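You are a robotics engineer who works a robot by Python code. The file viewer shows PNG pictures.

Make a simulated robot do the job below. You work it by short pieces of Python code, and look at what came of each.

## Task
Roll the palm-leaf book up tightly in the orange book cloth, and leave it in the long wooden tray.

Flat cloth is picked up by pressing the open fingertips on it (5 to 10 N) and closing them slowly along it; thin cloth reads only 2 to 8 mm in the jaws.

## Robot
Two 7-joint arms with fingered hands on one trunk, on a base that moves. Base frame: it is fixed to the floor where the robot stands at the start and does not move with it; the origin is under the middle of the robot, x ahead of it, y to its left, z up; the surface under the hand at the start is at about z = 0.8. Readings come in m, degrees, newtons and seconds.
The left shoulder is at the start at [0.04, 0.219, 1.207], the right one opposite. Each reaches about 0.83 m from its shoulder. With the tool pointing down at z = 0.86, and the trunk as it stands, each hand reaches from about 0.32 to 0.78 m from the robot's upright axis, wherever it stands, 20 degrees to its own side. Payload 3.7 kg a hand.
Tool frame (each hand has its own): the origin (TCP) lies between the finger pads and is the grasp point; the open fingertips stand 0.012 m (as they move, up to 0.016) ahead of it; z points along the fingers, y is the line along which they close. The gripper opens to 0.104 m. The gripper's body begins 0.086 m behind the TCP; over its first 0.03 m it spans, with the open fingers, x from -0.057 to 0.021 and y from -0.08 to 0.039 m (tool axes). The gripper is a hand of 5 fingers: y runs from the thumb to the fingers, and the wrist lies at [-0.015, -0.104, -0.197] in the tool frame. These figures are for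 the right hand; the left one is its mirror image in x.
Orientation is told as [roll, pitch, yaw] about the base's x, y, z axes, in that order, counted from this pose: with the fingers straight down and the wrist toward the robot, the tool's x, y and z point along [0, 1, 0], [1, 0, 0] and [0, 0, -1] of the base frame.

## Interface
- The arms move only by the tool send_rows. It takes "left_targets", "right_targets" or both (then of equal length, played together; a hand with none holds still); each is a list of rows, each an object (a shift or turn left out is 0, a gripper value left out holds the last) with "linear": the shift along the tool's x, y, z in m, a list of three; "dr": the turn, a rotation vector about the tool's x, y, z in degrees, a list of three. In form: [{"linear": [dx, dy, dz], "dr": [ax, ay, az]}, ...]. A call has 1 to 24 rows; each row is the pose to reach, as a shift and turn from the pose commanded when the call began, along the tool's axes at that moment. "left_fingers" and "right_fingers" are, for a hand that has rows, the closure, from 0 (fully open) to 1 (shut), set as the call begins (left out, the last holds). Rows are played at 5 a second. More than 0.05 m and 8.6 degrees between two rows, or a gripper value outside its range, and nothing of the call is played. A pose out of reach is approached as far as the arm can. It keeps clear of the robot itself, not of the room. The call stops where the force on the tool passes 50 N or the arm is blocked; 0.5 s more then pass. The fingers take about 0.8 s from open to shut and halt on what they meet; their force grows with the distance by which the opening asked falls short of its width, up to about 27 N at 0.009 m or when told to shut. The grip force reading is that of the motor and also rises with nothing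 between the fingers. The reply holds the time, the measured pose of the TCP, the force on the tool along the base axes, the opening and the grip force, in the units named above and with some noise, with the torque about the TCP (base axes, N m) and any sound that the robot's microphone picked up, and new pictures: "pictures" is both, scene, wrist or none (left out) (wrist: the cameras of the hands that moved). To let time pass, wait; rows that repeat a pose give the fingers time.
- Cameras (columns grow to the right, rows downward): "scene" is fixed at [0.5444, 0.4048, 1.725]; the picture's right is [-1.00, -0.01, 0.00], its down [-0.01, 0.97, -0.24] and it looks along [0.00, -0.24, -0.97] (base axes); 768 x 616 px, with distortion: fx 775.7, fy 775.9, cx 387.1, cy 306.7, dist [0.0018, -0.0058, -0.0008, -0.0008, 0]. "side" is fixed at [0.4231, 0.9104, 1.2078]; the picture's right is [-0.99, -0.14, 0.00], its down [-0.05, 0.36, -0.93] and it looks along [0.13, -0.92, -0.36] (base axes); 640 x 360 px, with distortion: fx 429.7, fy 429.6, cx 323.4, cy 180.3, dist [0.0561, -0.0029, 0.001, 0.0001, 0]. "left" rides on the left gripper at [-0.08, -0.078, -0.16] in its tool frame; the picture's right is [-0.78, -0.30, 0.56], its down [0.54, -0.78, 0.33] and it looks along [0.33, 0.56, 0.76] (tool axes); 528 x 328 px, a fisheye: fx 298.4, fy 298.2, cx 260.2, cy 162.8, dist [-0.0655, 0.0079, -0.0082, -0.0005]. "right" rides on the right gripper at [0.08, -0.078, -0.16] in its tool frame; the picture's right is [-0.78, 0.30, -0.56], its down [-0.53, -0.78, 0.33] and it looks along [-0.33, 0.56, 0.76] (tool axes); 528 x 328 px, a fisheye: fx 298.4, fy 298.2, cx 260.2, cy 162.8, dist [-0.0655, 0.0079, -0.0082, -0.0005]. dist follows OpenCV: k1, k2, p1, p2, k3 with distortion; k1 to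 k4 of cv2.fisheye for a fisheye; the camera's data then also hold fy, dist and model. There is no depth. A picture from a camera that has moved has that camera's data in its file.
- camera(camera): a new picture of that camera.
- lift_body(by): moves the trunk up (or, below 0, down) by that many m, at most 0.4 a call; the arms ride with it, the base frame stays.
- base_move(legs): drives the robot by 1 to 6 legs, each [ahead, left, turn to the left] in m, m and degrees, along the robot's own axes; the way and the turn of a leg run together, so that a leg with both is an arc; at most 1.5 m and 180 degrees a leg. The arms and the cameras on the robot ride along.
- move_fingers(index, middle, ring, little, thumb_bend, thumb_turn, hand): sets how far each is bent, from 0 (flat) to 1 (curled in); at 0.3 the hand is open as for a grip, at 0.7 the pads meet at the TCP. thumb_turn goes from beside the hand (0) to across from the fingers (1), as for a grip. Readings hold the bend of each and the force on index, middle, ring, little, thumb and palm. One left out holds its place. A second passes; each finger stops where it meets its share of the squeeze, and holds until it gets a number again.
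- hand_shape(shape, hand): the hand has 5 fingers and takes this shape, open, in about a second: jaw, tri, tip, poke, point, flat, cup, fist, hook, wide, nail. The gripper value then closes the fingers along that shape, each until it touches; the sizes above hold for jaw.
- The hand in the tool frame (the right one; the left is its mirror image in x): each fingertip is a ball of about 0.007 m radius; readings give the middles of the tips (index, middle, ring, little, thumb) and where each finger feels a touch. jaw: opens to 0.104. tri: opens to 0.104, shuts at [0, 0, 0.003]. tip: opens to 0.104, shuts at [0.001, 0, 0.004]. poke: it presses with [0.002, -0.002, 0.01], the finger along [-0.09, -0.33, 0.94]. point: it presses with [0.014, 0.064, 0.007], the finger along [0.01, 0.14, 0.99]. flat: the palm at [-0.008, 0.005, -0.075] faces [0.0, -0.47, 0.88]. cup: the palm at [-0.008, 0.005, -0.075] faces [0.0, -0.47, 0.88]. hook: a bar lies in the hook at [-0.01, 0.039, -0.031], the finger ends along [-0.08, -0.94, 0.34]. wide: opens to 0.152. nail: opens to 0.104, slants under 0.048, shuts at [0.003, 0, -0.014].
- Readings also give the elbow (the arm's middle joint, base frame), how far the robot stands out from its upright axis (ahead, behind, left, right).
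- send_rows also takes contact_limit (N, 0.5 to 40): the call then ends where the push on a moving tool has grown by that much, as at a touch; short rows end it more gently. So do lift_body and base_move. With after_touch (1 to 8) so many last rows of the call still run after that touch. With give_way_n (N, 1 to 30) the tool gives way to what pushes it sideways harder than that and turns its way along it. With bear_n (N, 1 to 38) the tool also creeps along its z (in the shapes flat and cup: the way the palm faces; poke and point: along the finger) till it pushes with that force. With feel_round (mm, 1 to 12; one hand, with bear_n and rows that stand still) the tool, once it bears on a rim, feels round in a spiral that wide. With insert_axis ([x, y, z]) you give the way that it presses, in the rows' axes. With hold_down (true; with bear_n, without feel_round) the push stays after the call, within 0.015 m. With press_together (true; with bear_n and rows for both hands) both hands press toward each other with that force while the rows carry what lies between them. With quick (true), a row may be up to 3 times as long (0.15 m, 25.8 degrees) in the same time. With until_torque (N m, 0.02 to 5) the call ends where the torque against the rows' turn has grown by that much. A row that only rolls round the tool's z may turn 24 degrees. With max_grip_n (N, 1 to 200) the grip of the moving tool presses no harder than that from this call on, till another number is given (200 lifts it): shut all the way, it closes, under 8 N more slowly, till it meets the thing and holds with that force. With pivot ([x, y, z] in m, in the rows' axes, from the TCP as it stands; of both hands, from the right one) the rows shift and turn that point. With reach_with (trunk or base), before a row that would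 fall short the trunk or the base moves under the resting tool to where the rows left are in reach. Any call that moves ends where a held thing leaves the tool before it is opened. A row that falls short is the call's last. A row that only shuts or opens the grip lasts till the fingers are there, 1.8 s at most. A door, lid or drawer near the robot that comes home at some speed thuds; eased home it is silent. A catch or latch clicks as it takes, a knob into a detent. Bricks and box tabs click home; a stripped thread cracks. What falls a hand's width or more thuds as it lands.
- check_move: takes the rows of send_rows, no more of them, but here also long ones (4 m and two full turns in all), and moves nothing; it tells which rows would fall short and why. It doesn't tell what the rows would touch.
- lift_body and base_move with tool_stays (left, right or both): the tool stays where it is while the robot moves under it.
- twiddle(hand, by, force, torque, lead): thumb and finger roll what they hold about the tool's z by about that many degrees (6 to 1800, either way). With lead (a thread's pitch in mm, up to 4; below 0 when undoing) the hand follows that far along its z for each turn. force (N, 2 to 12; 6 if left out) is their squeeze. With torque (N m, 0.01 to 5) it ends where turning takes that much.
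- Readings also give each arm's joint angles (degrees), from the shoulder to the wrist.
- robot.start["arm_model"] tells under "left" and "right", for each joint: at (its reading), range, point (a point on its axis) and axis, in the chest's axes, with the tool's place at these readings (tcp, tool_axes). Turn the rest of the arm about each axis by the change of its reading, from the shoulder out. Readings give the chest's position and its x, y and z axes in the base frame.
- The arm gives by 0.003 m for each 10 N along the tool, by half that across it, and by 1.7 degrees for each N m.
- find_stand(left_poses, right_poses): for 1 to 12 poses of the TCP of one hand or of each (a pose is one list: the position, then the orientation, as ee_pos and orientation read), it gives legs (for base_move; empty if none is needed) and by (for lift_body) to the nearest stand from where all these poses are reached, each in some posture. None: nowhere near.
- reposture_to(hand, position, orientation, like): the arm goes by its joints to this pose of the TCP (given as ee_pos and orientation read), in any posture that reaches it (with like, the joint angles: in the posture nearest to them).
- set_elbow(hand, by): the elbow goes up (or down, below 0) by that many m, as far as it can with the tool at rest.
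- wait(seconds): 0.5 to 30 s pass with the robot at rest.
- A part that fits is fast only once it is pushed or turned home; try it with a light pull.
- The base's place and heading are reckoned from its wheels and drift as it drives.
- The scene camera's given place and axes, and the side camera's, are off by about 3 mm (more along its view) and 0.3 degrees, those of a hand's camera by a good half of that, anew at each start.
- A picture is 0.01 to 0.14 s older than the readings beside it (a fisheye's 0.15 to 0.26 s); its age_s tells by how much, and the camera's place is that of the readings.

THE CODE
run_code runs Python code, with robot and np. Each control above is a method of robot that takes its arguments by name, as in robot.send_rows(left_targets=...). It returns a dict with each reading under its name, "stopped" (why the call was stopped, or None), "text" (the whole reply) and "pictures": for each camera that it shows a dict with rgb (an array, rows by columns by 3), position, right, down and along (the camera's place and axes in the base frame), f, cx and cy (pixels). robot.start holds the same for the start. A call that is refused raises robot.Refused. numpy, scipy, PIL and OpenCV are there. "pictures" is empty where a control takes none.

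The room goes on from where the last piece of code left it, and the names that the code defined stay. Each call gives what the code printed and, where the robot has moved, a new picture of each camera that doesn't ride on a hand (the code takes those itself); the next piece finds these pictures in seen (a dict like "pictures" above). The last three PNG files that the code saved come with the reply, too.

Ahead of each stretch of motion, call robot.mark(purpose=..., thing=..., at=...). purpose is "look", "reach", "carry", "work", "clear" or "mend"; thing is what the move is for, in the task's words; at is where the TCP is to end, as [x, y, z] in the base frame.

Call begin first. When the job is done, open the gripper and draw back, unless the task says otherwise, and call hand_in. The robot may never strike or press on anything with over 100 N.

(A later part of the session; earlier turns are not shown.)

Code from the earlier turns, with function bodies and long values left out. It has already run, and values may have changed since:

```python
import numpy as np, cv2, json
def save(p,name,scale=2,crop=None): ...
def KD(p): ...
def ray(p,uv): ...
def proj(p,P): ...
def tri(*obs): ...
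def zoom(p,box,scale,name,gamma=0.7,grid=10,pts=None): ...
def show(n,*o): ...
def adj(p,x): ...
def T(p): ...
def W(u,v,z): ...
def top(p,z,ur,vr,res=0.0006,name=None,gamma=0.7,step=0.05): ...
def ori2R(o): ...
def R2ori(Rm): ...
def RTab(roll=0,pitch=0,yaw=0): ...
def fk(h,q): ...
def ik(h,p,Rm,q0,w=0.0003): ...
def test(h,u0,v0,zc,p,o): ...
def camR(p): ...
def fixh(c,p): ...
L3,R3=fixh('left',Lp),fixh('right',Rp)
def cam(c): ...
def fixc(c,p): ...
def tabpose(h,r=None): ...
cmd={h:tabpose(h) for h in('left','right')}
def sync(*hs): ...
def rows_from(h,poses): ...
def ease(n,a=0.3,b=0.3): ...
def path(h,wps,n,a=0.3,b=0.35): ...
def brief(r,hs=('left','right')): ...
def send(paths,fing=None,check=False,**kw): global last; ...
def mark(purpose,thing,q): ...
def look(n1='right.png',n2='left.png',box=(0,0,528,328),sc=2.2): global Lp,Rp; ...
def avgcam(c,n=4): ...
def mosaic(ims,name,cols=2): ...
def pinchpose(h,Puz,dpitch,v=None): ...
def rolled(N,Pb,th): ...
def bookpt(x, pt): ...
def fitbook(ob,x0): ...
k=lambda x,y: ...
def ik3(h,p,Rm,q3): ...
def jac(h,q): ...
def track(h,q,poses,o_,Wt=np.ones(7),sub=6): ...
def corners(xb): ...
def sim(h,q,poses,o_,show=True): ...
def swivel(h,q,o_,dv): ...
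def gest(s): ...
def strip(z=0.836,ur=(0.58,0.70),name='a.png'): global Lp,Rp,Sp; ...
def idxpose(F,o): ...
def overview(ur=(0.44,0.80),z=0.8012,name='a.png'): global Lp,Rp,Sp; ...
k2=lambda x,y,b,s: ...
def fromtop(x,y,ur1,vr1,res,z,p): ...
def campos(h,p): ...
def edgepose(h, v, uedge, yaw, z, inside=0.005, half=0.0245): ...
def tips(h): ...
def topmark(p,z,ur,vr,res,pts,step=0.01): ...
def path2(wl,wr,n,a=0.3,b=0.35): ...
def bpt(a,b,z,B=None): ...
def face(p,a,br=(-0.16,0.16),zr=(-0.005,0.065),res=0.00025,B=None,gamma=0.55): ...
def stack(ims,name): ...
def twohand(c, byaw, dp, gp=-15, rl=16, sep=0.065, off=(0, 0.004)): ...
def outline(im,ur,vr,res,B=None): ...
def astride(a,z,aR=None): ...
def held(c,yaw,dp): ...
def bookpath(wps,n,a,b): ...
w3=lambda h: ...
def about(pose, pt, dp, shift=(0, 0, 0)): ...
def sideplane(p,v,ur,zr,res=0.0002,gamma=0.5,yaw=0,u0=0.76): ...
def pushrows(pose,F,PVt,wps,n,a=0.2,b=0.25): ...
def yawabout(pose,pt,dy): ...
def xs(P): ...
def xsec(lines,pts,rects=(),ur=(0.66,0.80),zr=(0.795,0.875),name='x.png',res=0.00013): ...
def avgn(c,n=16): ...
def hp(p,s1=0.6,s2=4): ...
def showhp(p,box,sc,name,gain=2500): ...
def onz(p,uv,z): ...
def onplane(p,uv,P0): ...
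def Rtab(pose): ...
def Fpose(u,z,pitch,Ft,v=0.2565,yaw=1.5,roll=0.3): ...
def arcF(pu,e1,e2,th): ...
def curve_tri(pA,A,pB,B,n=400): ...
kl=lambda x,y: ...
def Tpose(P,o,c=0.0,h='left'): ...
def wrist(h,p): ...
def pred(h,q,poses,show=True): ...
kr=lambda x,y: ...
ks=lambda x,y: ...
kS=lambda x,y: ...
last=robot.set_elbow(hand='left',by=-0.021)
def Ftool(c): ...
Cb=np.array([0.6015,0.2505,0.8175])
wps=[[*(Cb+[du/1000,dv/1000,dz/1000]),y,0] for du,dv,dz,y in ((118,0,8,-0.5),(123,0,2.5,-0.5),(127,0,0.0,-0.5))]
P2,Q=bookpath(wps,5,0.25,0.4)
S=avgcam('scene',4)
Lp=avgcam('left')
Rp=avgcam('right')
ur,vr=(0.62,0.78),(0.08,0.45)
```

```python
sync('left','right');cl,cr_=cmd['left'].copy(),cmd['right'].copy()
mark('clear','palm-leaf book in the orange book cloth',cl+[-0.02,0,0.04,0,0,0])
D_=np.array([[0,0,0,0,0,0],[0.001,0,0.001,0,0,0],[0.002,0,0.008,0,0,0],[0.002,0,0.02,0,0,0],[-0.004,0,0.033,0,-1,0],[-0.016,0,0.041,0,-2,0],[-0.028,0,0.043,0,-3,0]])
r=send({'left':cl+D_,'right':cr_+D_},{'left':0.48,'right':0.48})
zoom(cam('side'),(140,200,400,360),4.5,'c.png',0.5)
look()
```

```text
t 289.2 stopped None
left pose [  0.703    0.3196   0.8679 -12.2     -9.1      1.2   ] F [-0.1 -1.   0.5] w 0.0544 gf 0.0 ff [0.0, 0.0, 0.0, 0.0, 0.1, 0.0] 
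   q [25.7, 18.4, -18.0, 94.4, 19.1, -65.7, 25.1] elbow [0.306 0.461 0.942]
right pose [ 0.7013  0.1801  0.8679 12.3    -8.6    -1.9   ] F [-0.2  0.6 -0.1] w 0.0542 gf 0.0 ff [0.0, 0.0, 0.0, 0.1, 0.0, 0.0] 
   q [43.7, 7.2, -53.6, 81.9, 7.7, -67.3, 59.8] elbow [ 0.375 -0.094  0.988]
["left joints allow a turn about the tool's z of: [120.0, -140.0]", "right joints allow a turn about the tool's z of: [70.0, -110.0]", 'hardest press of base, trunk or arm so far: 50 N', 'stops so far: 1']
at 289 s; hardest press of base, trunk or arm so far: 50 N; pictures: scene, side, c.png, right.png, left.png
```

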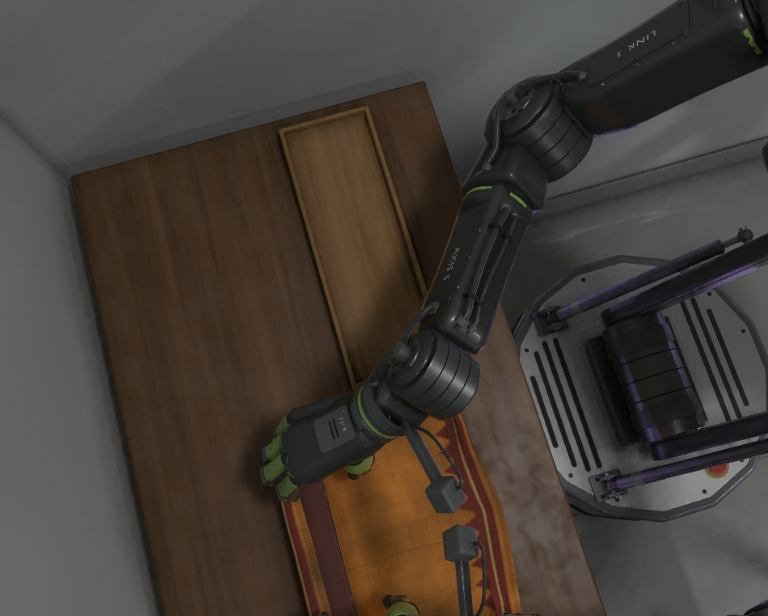

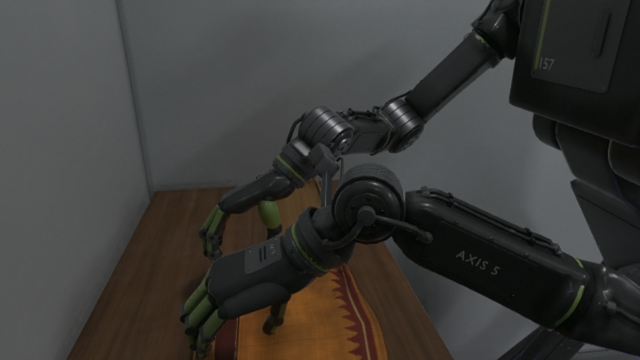

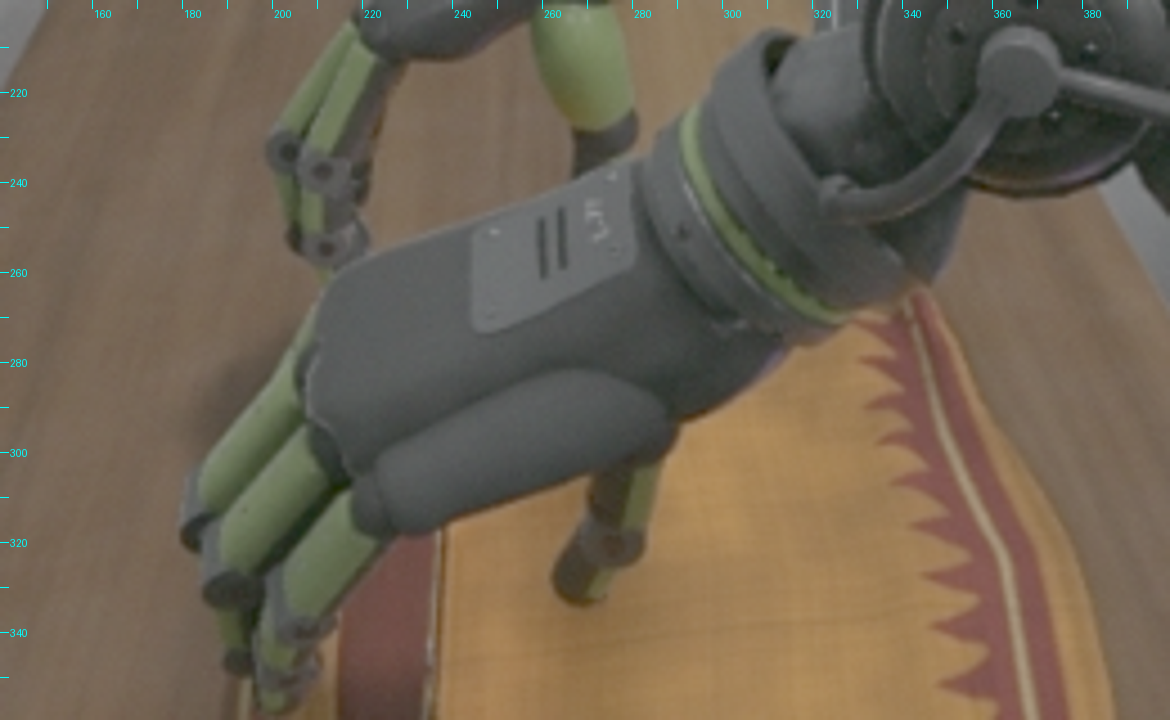

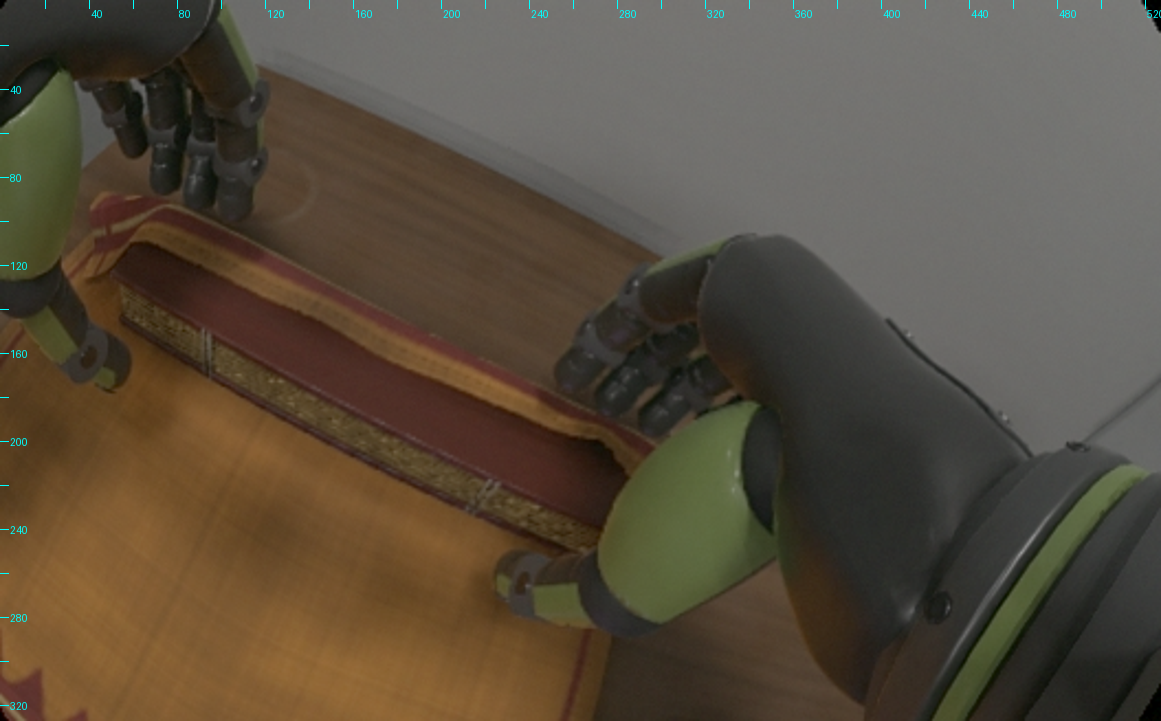

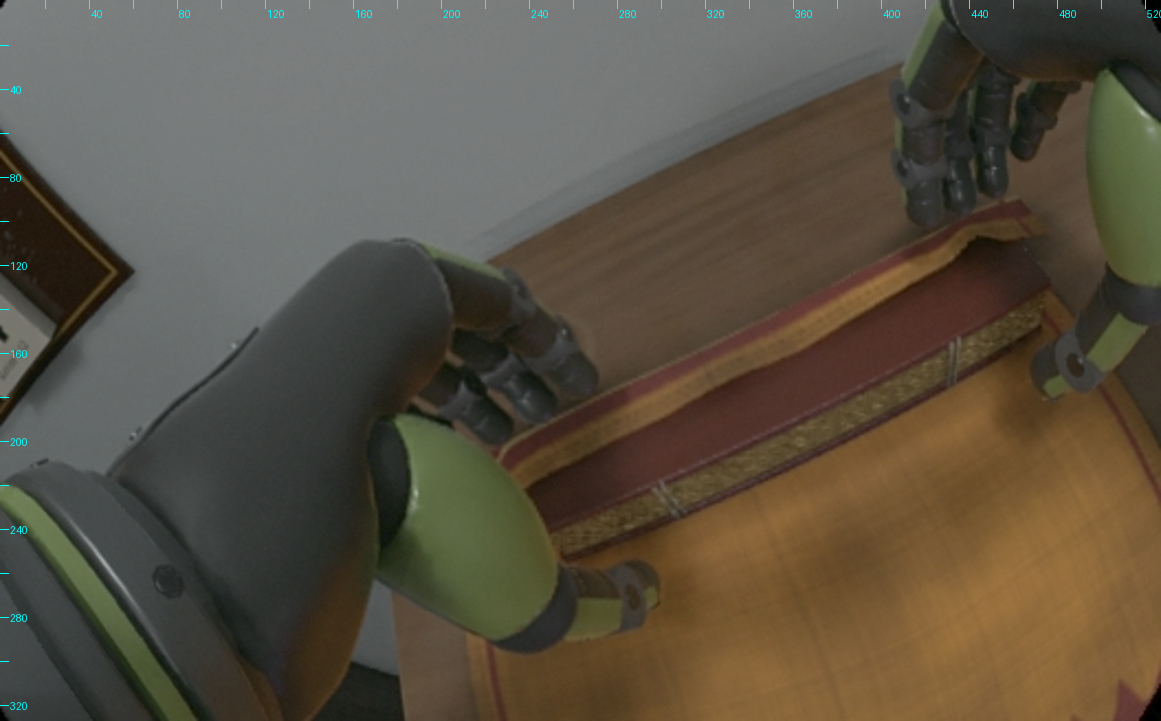

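```python
o_=T(last['chest position']);qL=np.array(last['left_joint angles']);qR=np.array(last['right_joint angles'])
def both(uL,uR,z,pitch,c,vL=0.336,vR=0.188,rl=11):
    return {'left':Tpose((uL,vL,z),(-rl,pitch,2),c),'right':Tpose((uR,vR,z),(rl,pitch,2),c)}
seq=[both(0.56,0.555,0.812,-15,0.48),both(0.452,0.452,0.81,-15,0.48),both(0.405,0.405,0.80,-28,0.48),both(0.432,0.432,0.785,-32,0.48),both(0.45,0.45,0.825,-25,0.48),both(0.53,0.53,0.94,-15,1),both(0.62,0.62,0.97,-5,1),both(0.70,0.70,0.82,3,1)]
for dv in (0,-0.04):
    q_=swivel('left',qL,o_,dv) if dv else qL
    pred('left',q_,[s['left'] for s in seq])
pred('right',qR,[s['right'] for s in seq])
pl=path('left',[s['left'] for s in seq[:4]],20);pr=path('right',[s['right'] for s in seq[:4]],20)
send({'left':pl,'right':pr},check=True)
```

```text
l [  0.593   0.338   0.823 -11.    -15.      2.   ] q [  0.  23. -15. 114.  10. -55.  30.] el [0.175 0.489 0.916] wr [0.442 0.385 0.981] cam [0.475 0.285 0.97 ]
l [  0.485   0.338   0.821 -11.    -15.      2.   ] q [-21.  25. -11. 131.   3. -52.  33.] el [0.067 0.5   0.933] wr [0.334 0.385 0.979] cam [0.367 0.285 0.968]
l [  0.435   0.338   0.819 -11.    -28.      2.   ] q [-41.  18.  -7. 131. -12. -24.  34.] el [-0.029  0.465  0.968] wr [0.252 0.383 0.938] cam [0.287 0.284 0.934]
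l [  0.46    0.337   0.806 -11.    -32.      2.   ] q [-37.  16.  -7. 125. -14. -18.  34.] el [-0.013  0.453  0.952] wr [0.27  0.383 0.912] cam [0.305 0.284 0.91 ]
l [  0.481   0.338   0.842 -11.    -25.      2.   ] q [-29.  23.  -9. 133.  -5. -39.  34.] el [0.031 0.489 0.942] wr [0.304 0.384 0.971] cam [0.339 0.285 0.965]
l [  0.537   0.337   0.944 -11.    -15.      2.   ] q [  3.  27. -10. 138.  15. -80.  34.] el [0.187 0.513 0.927] wr [0.386 0.384 1.102] cam [0.419 0.285 1.091]
l [  0.628   0.337   0.973 -11.     -5.      2.   ] q [ 28.  23. -14. 116.  25. -93.  31.] el [0.311 0.491 0.961] wr [0.506 0.385 1.154] cam [0.537 0.286 1.138]
l [  0.708   0.337   0.822 -11.      3.      2.   ] q [ 32.  17. -19.  79.  24. -69.  22.] el [0.333 0.455 0.96 ] wr [0.612 0.386 1.018] cam [0.641 0.286 0.998]
  swivel left [ 24.  10.  -9.  94.  15. -68.  16.] [0.298 0.424 0.931]
l [  0.593   0.338   0.823 -11.    -15.      2.   ] q [ -2.  13.  -7. 114.  11. -57.  17.] el [0.165 0.44  0.9  ] wr [0.442 0.385 0.981] cam [0.475 0.285 0.97 ]
l [  0.485   0.338   0.821 -11.    -15.      2.   ] q [-23.  14.  -5. 131.   8. -53.  18.] el [0.053 0.446 0.918] wr [0.334 0.385 0.979] cam [0.367 0.285 0.968]
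l [  0.435   0.338   0.819 -11.    -28.      2.   ] q [-42.  11.  -3. 131.   1. -23.  16.] el [-0.037  0.431  0.963] wr [0.252 0.383 0.938] cam [0.287 0.284 0.934]
l [  0.46    0.337   0.806 -11.    -32.      2.   ] q [-37.  11.  -4. 125.   1. -17.  16.] el [-0.019  0.427  0.949] wr [0.27  0.383 0.912] cam [0.305 0.284 0.91 ]
l [  0.481   0.338   0.842 -11.    -25.      2.   ] q [-30.  13.  -4. 133.   4. -39.  17.] el [0.018 0.44  0.931] wr [0.304 0.384 0.971] cam [0.339 0.285 0.965]
l [  0.537   0.337   0.944 -11.    -15.      2.   ] q [  1.  15.  -4. 138.  13. -84.  21.] el [0.18  0.453 0.904] wr [0.386 0.384 1.102] cam [0.419 0.285 1.091]
l [  0.628   0.337   0.973 -11.     -5.      2.   ] q [ 27.  14.  -7. 116.  19. -97.  21.] el [0.31  0.442 0.942] wr [0.506 0.385 1.154] cam [0.537 0.286 1.138]
l [  0.708   0.337   0.822 -11.      3.      2.   ] q [ 30.  10. -10.  79.  17. -72.  14.] el [0.329 0.421 0.949] wr [0.612 0.386 1.018] cam [0.641 0.286 0.998]
r [  0.588   0.189   0.823  11.    -15.      2.   ] q [ 28.  14. -62. 102. -11. -69.  69.] el [ 0.308 -0.127  0.936] wr [0.44  0.131 0.981] cam [0.467 0.232 0.97 ]
r [  0.485   0.189   0.821  11.    -15.      2.   ] q [ 17.  17. -68. 117. -23. -78.  73.] el [ 0.251 -0.142  0.914] wr [0.337 0.131 0.979] cam [0.364 0.232 0.968]
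r [  0.435   0.189   0.819  11.    -28.      2.   ] q [  8.  20. -78. 118. -49. -75.  82.] el [ 0.203 -0.157  0.907] wr [0.255 0.13  0.938] cam [0.283 0.231 0.934]
r [  0.46    0.189   0.806  11.    -32.      2.   ] q [ 10.  20. -78. 112. -53. -71.  87.] el [ 0.212 -0.158  0.908] wr [0.273 0.13  0.912] cam [0.301 0.231 0.91 ]
r [  0.481   0.189   0.842  11.    -25.      2.   ] q [ 15.  18. -72. 119. -36. -76.  76.] el [ 0.239 -0.149  0.912] wr [0.308 0.13  0.971] cam [0.336 0.232 0.965]
r [  0.537   0.188   0.944  11.    -15.      2.   ] q [ 30.  10. -57. 123.  -8. -94.  60.] el [ 0.321 -0.105  0.94 ] wr [0.389 0.13  1.102] cam [0.416 0.232 1.091]
r [ 0.628  0.188  0.973 11.    -5.     2.   ] q [ 43.   4. -45. 103.  10. -94.  51.] el [ 0.383 -0.074  0.987] wr [0.509 0.131 1.154] cam [0.533 0.233 1.138]
r [ 0.708  0.188  0.822 11.     3.     2.   ] q [ 44.  -1. -45.  64.  15. -66.  44.] el [ 0.386 -0.049  0.992] wr [0.616 0.132 1.018] cam [0.638 0.233 0.998]
left max step 0.022424205942649822 6.013633752607728
right max step 0.022254742239152397 5.96431866112755
every row is in reach
left fingertips at the last pose, as now bent (base frame): [[0.368, 0.465, 0.821], [0.365, 0.481, 0.819], [0.359, 0.497, 0.818], [0.35, 0.511, 0.828], [0.311, 0.451, 0.785]]
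right fingertips at the last pose, as now bent (base frame): [[0.409, 0.334, 0.819], [0.417, 0.319, 0.817], [0.422, 0.303, 0.818], [0.425, 0.287, 0.826], [0.356, 0.309, 0.783]]
at 289 s; hardest press of base, trunk or arm so far: 50 N; pictures: scene, side
```

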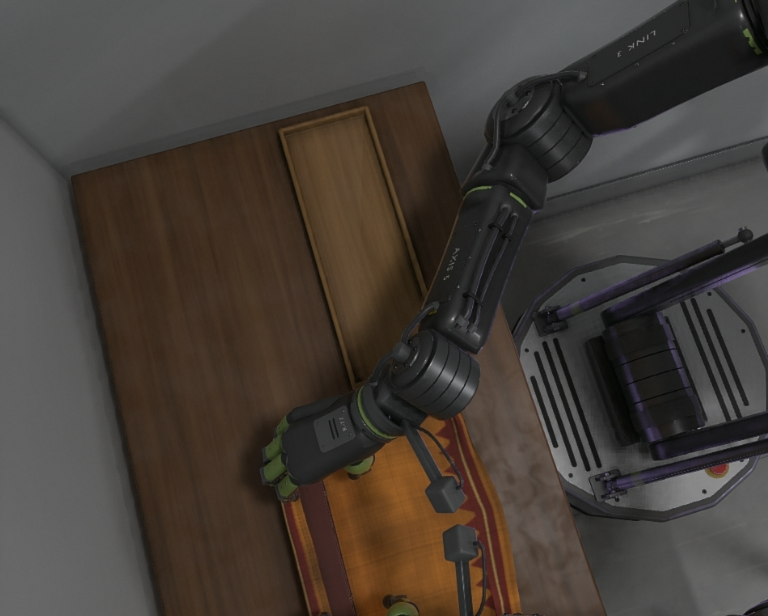

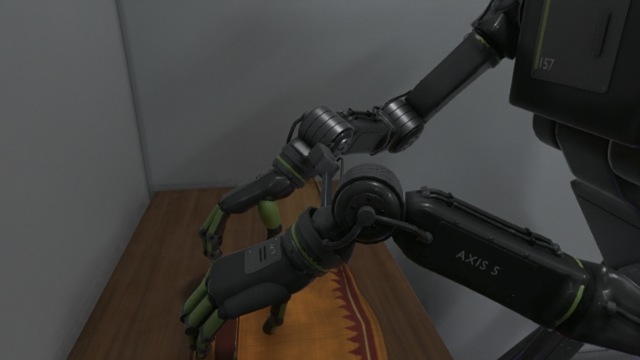

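```python
A=both(0.559,0.555,0.8125,-15,0.48)
mark('reach','orange book cloth',A['left'])
last=robot.set_elbow(hand='left',by=-0.011);brief(last,['left']);sync('left')
B=both(0.572,0.568,0.842,-14,0.48)
r=send({h:path(h,[B[h],A[h]],11,0.3,0.45) for h in A})
print(tips('left'),tips('right'))
look()
```

```text
t 290.1 stopped None
left pose [  0.7026   0.3193   0.8681 -12.2     -9.1      1.2   ] F [-0.1 -0.7 -0.4] w 0.0544 gf 0.1 ff [0.1, 0.0, 0.0, 0.0, 0.1, 0.0] 
   q [24.3, 13.9, -12.9, 94.4, 16.9, -67.3, 19.8] elbow [0.299 0.443 0.934]
['hardest press of base, trunk or arm so far: 50 N', 'stops so far: 1']
t 292.6 stopped None
left pose [  0.5927   0.3382   0.8243 -10.6    -14.9      1.5   ] F [ 0.7 -0.   0.5] w 0.0544 gf 0.1 ff [0.1, 0.0, 0.0, 0.0, 0.0, 0.0] 
   q [-1.4, 17.8, -9.9, 114.4, 10.3, -56.4, 22.4] elbow [0.169 0.464 0.907]
right pose [  0.5868   0.1888   0.8221  11.3    -14.8      2.1   ] F [-0.5  0.2  0.2] w 0.0542 gf 0.1 ff [0.0, 0.0, 0.1, 0.0, 0.0, 0.0] 
   q [27.5, 13.7, -61.4, 101.6, -10.4, -68.3, 68.2] elbow [ 0.304 -0.127  0.936]
["left joints allow a turn about the tool's z of: [230.0, -40.0]", "right joints allow a turn about the tool's z of: [50.0, -70.0]", 'hardest press of base, trunk or arm so far: 50 N', 'stops so far: 1']
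[[0.6267 0.332  0.8309]
 [0.6282 0.3486 0.8272]
 [0.6264 0.3662 0.8272]
 [0.6248 0.3831 0.8375]
 [0.5597 0.3363 0.813 ]] [[0.6201 0.1967 0.8279]
 [0.6231 0.1801 0.8249]
 [0.623  0.1617 0.8262]
 [0.6226 0.1467 0.835 ]
 [0.554  0.1887 0.8102]]
at 293 s; hardest press of base, trunk or arm so far: 50 N; pictures: scene, side, right.png, left.png
```

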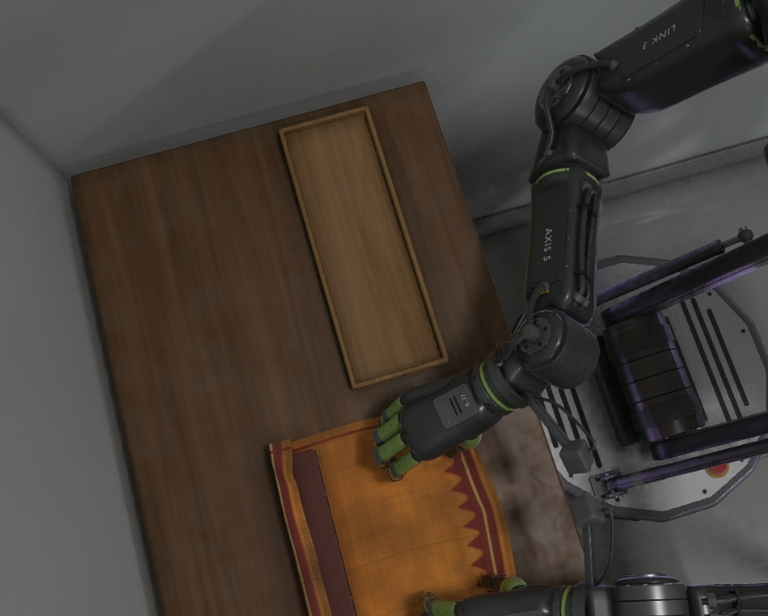

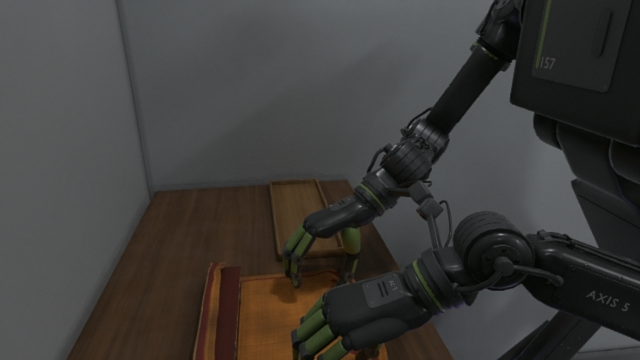

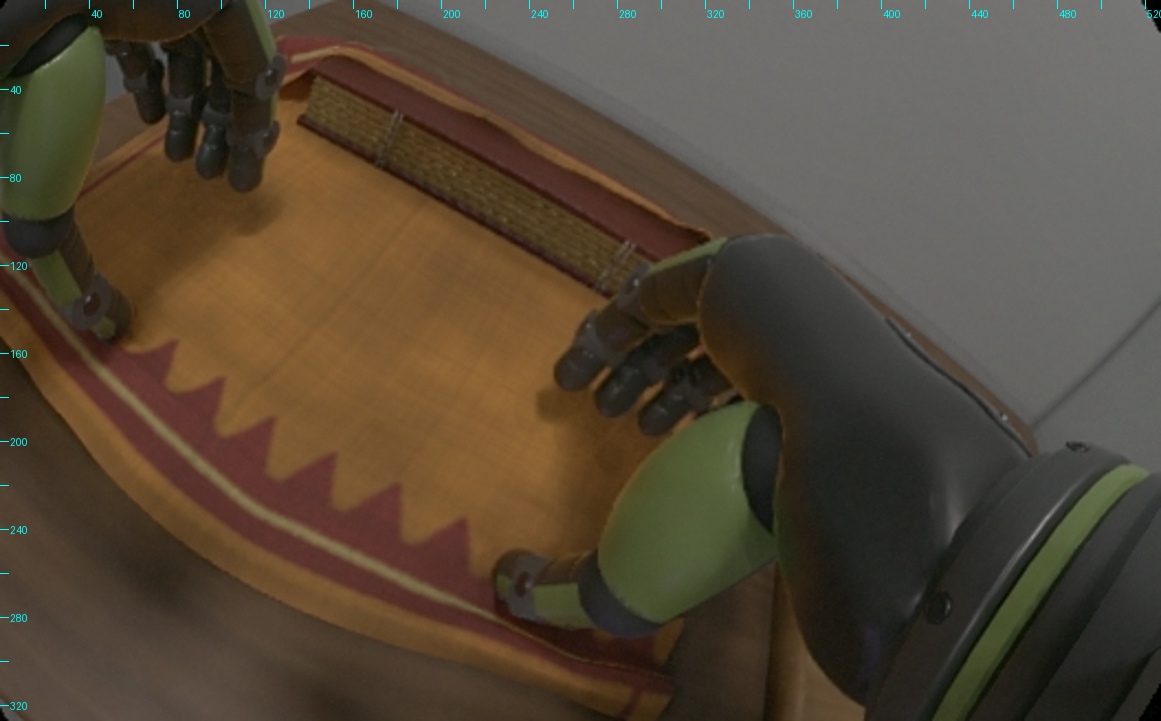

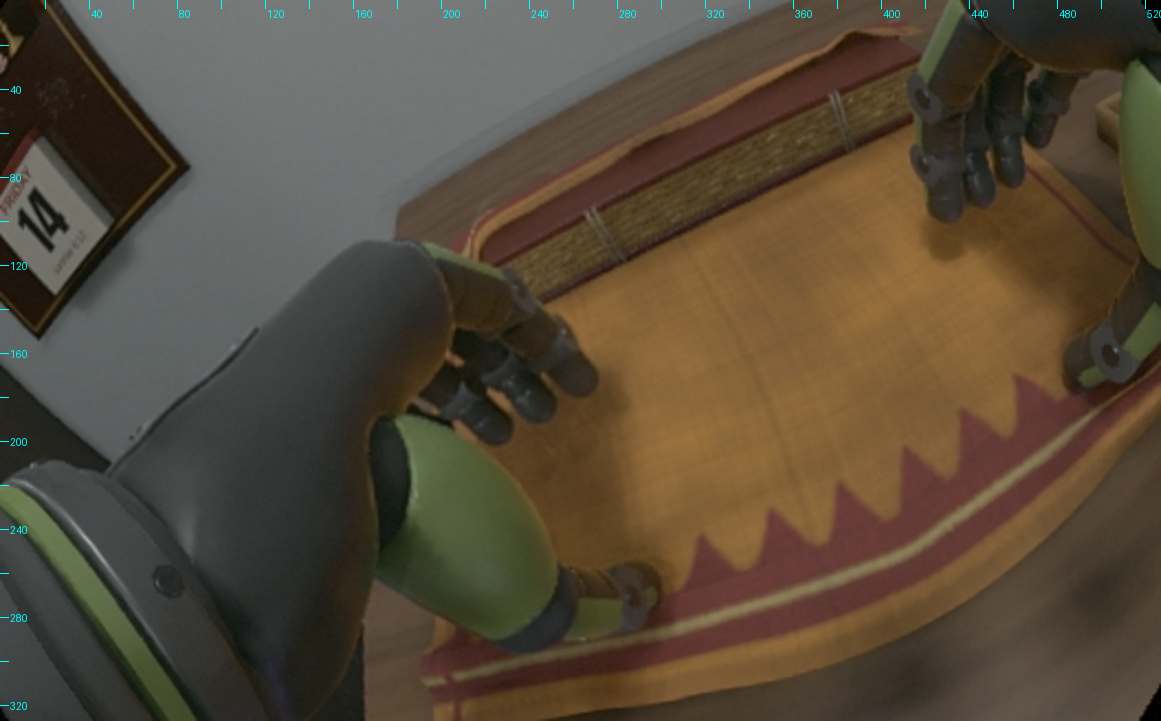

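```python
sync('left','right');cl,cr_=cmd['left'].copy(),cmd['right'].copy()
cl=cl+[0.002,0,-0.0035,0,0,0];cr_=cr_+[0.002,0,-0.001,0,0,0]
e_=ease(13,0.35,0.25);du=np.array([1.,0,0,0,0,0])
mark('work','orange book cloth',cl-0.105*du)
r=send({'left':np.array([cl]*4+[cl-0.099*s*du for s in e_]),'right':np.array([cr_]*4+[cr_-0.099*s*du for s in e_])},bear_n=3);sync('left','right')
print(tips('left'),tips('right'))
S=avgcam('scene',4);look()
zoom(cam('side'),(240,200,480,360),5,'c.png',0.5)
```

```text
t 296.6 stopped None
left pose [  0.4983   0.338    0.8221 -10.6    -15.1      1.4   ] F [ 3.2 -1.1 11. ] w 0.0583 gf 0.1 ff [0.1, 0.0, 0.0, 0.0, 4.7, 0.0] 
   q [-19.8, 18.6, -7.4, 129.0, 6.0, -53.3, 24.1] elbow [0.073 0.47  0.92 ]
right pose [  0.4942   0.1903   0.8222  11.4    -15.       2.    ] F [ 3.3 -0.4 10.3] w 0.058 gf 0.0 ff [0.0, 0.1, 0.0, 0.1, 6.5, 0.0] 
   q [16.3, 15.5, -65.6, 115.2, -21.7, -76.2, 70.0] elbow [ 0.245 -0.133  0.913]
["left joints allow a turn about the tool's z of: [300.0, -30.0]", "right joints allow a turn about the tool's z of: [50.0, -110.0]", 'hardest press of base, trunk or arm so far: 50 N', 'stops so far: 1']
[[0.5322 0.3317 0.8288]
 [0.5338 0.3484 0.8252]
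 [0.532  0.366  0.8251]
 [0.5304 0.3828 0.8354]
 [0.4634 0.3368 0.8099]] [[0.5274 0.1982 0.8281]
 [0.5304 0.1815 0.8251]
 [0.5303 0.1632 0.8263]
 [0.5299 0.1481 0.8352]
 [0.46   0.1902 0.8099]]
at 297 s; hardest press of base, trunk or arm so far: 50 N; pictures: scene, side, right.png, left.png, c.png
```

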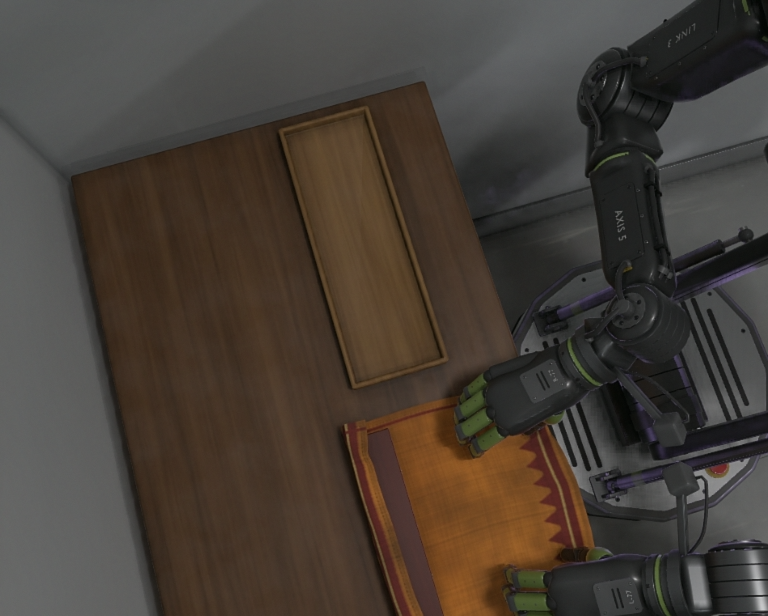

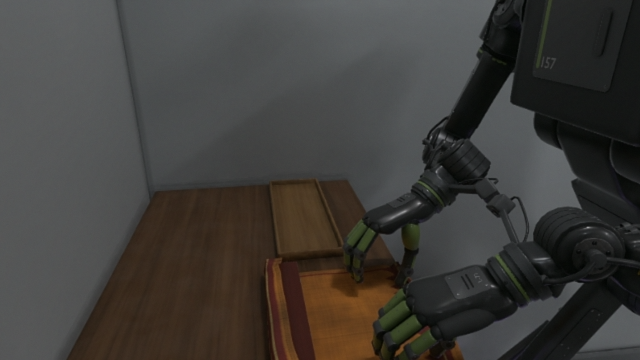

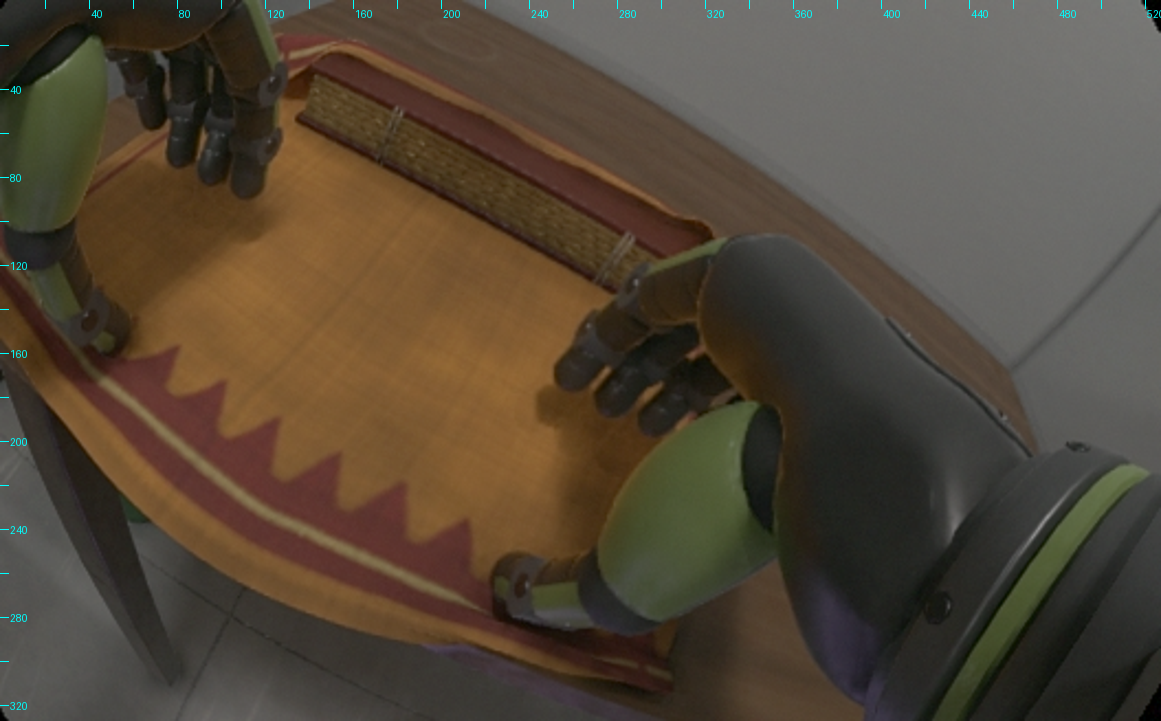

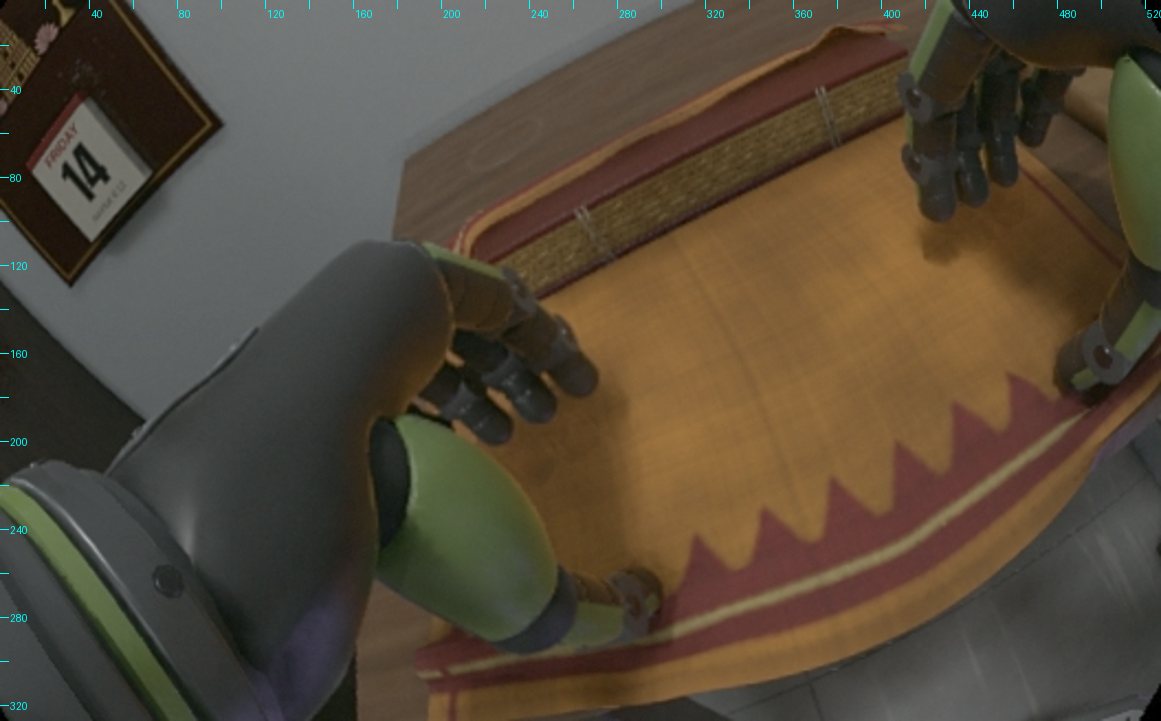

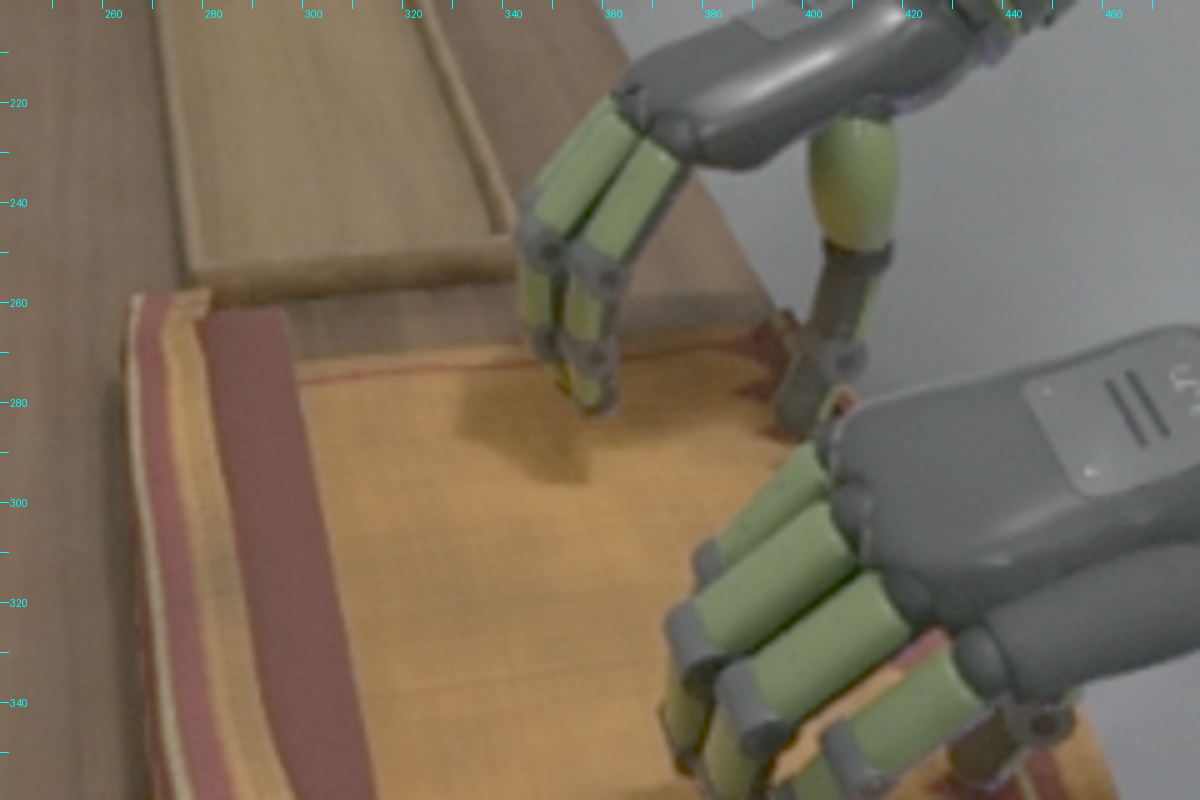

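```python
cl,cr_=cmd['left'].copy(),cmd['right'].copy()
D_=np.array([[-0.002,0,0.0008,0,0,0],[-0.006,0,0.0012,0,0,0],[-0.010,0,0.0012,0,0,0],[-0.012,0,0.0012,0,0,0]])
r=send({'left':cl+D_,'right':cr_+D_})
print(tips('left'),tips('right'))
S=avgcam('scene',4);look()
top(S,0.8003,(0.39,0.53),(0.06,0.44),0.00033,'a.png',step=0.01,gamma=0.6)
```

```text
t 297.9 stopped None
left pose [  0.486    0.3369   0.8217 -10.5    -15.1      1.4   ] F [ 2.1 -1.2  5.8] w 0.0556 gf 0.1 ff [0.0, 0.1, 0.1, 0.0, 2.9, 0.0] 
   q [-22.5, 18.6, -7.0, 130.7, 5.4, -52.6, 24.2] elbow [0.057 0.469 0.921]
right pose [  0.4806   0.1889   0.8197  11.2    -14.9      2.1   ] F [ 1.8 -0.2  7.9] w 0.0562 gf 0.0 ff [0.0, 0.0, 0.0, 0.1, 4.7, 0.0] 
   q [14.8, 15.8, -66.4, 116.6, -23.4, -77.0, 70.3] elbow [ 0.237 -0.138  0.911]
["left joints allow a turn about the tool's z of: [300.0, -30.0]", "right joints allow a turn about the tool's z of: [50.0, -110.0]", 'hardest press of base, trunk or arm so far: 50 N', 'stops so far: 1']
[[0.5199 0.3305 0.8284]
 [0.5215 0.3472 0.8248]
 [0.5197 0.3648 0.8247]
 [0.5181 0.3817 0.8351]
 [0.4518 0.3356 0.8093]] [[0.5138 0.1969 0.8256]
 [0.5168 0.1802 0.8225]
 [0.5167 0.1619 0.8239]
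 [0.5163 0.1468 0.8328]
 [0.4463 0.1888 0.8075]]
at 298 s; hardest press of base, trunk or arm so far: 50 N; pictures: scene, side, right.png, left.png, a.png
```

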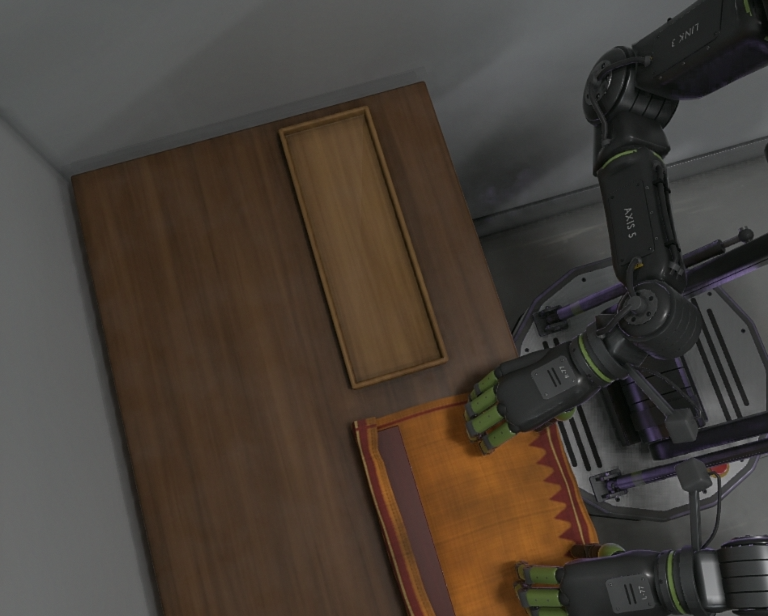

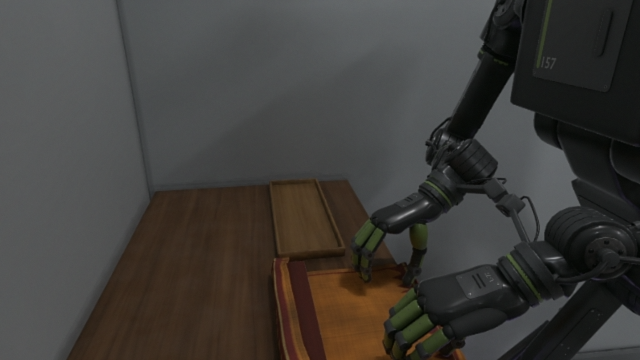

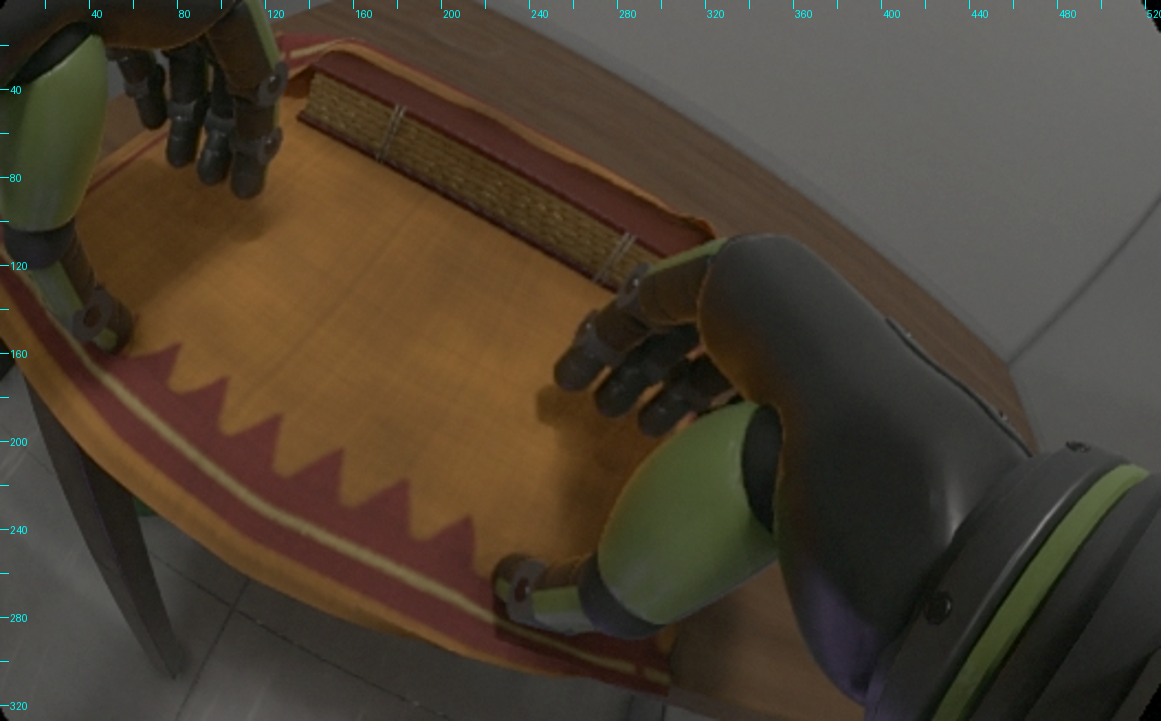

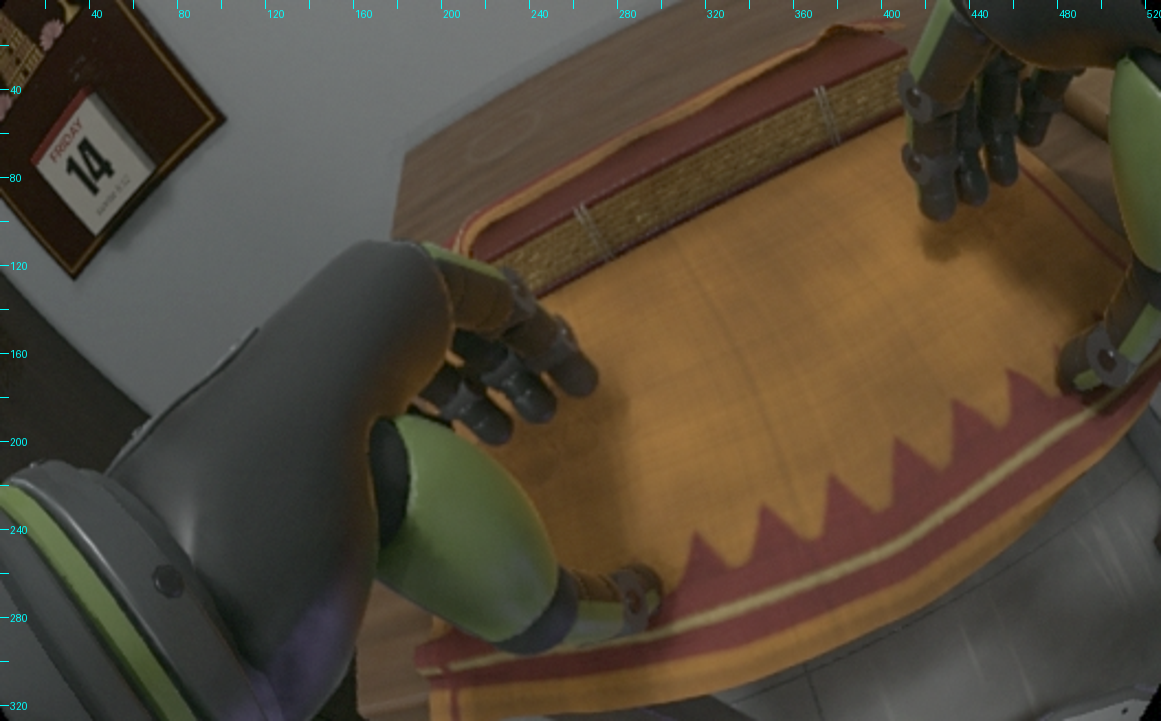

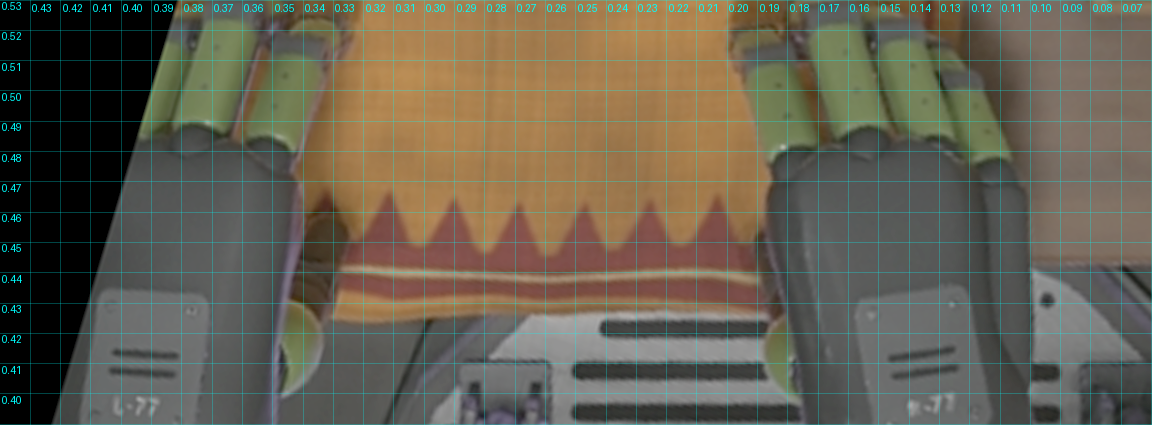

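```python
Lp=avgcam('left');Rp=avgcam('right')
zoom(Lp,(150,170,528,328),3.2,'left.png',0.6);zoom(Rp,(0,130,378,328),3.2,'right.png',0.6)
stack([top(p,0.8003,(0.39,0.50),(0.06,0.46),0.00033,None,step=0.01,gamma=0.6) for p in (Lp,Rp,cam('side'))],'a.png')
```

```text
at 298 s; hardest press of base, trunk or arm so far: 50 N; pictures: left.png, right.png, a.png
```

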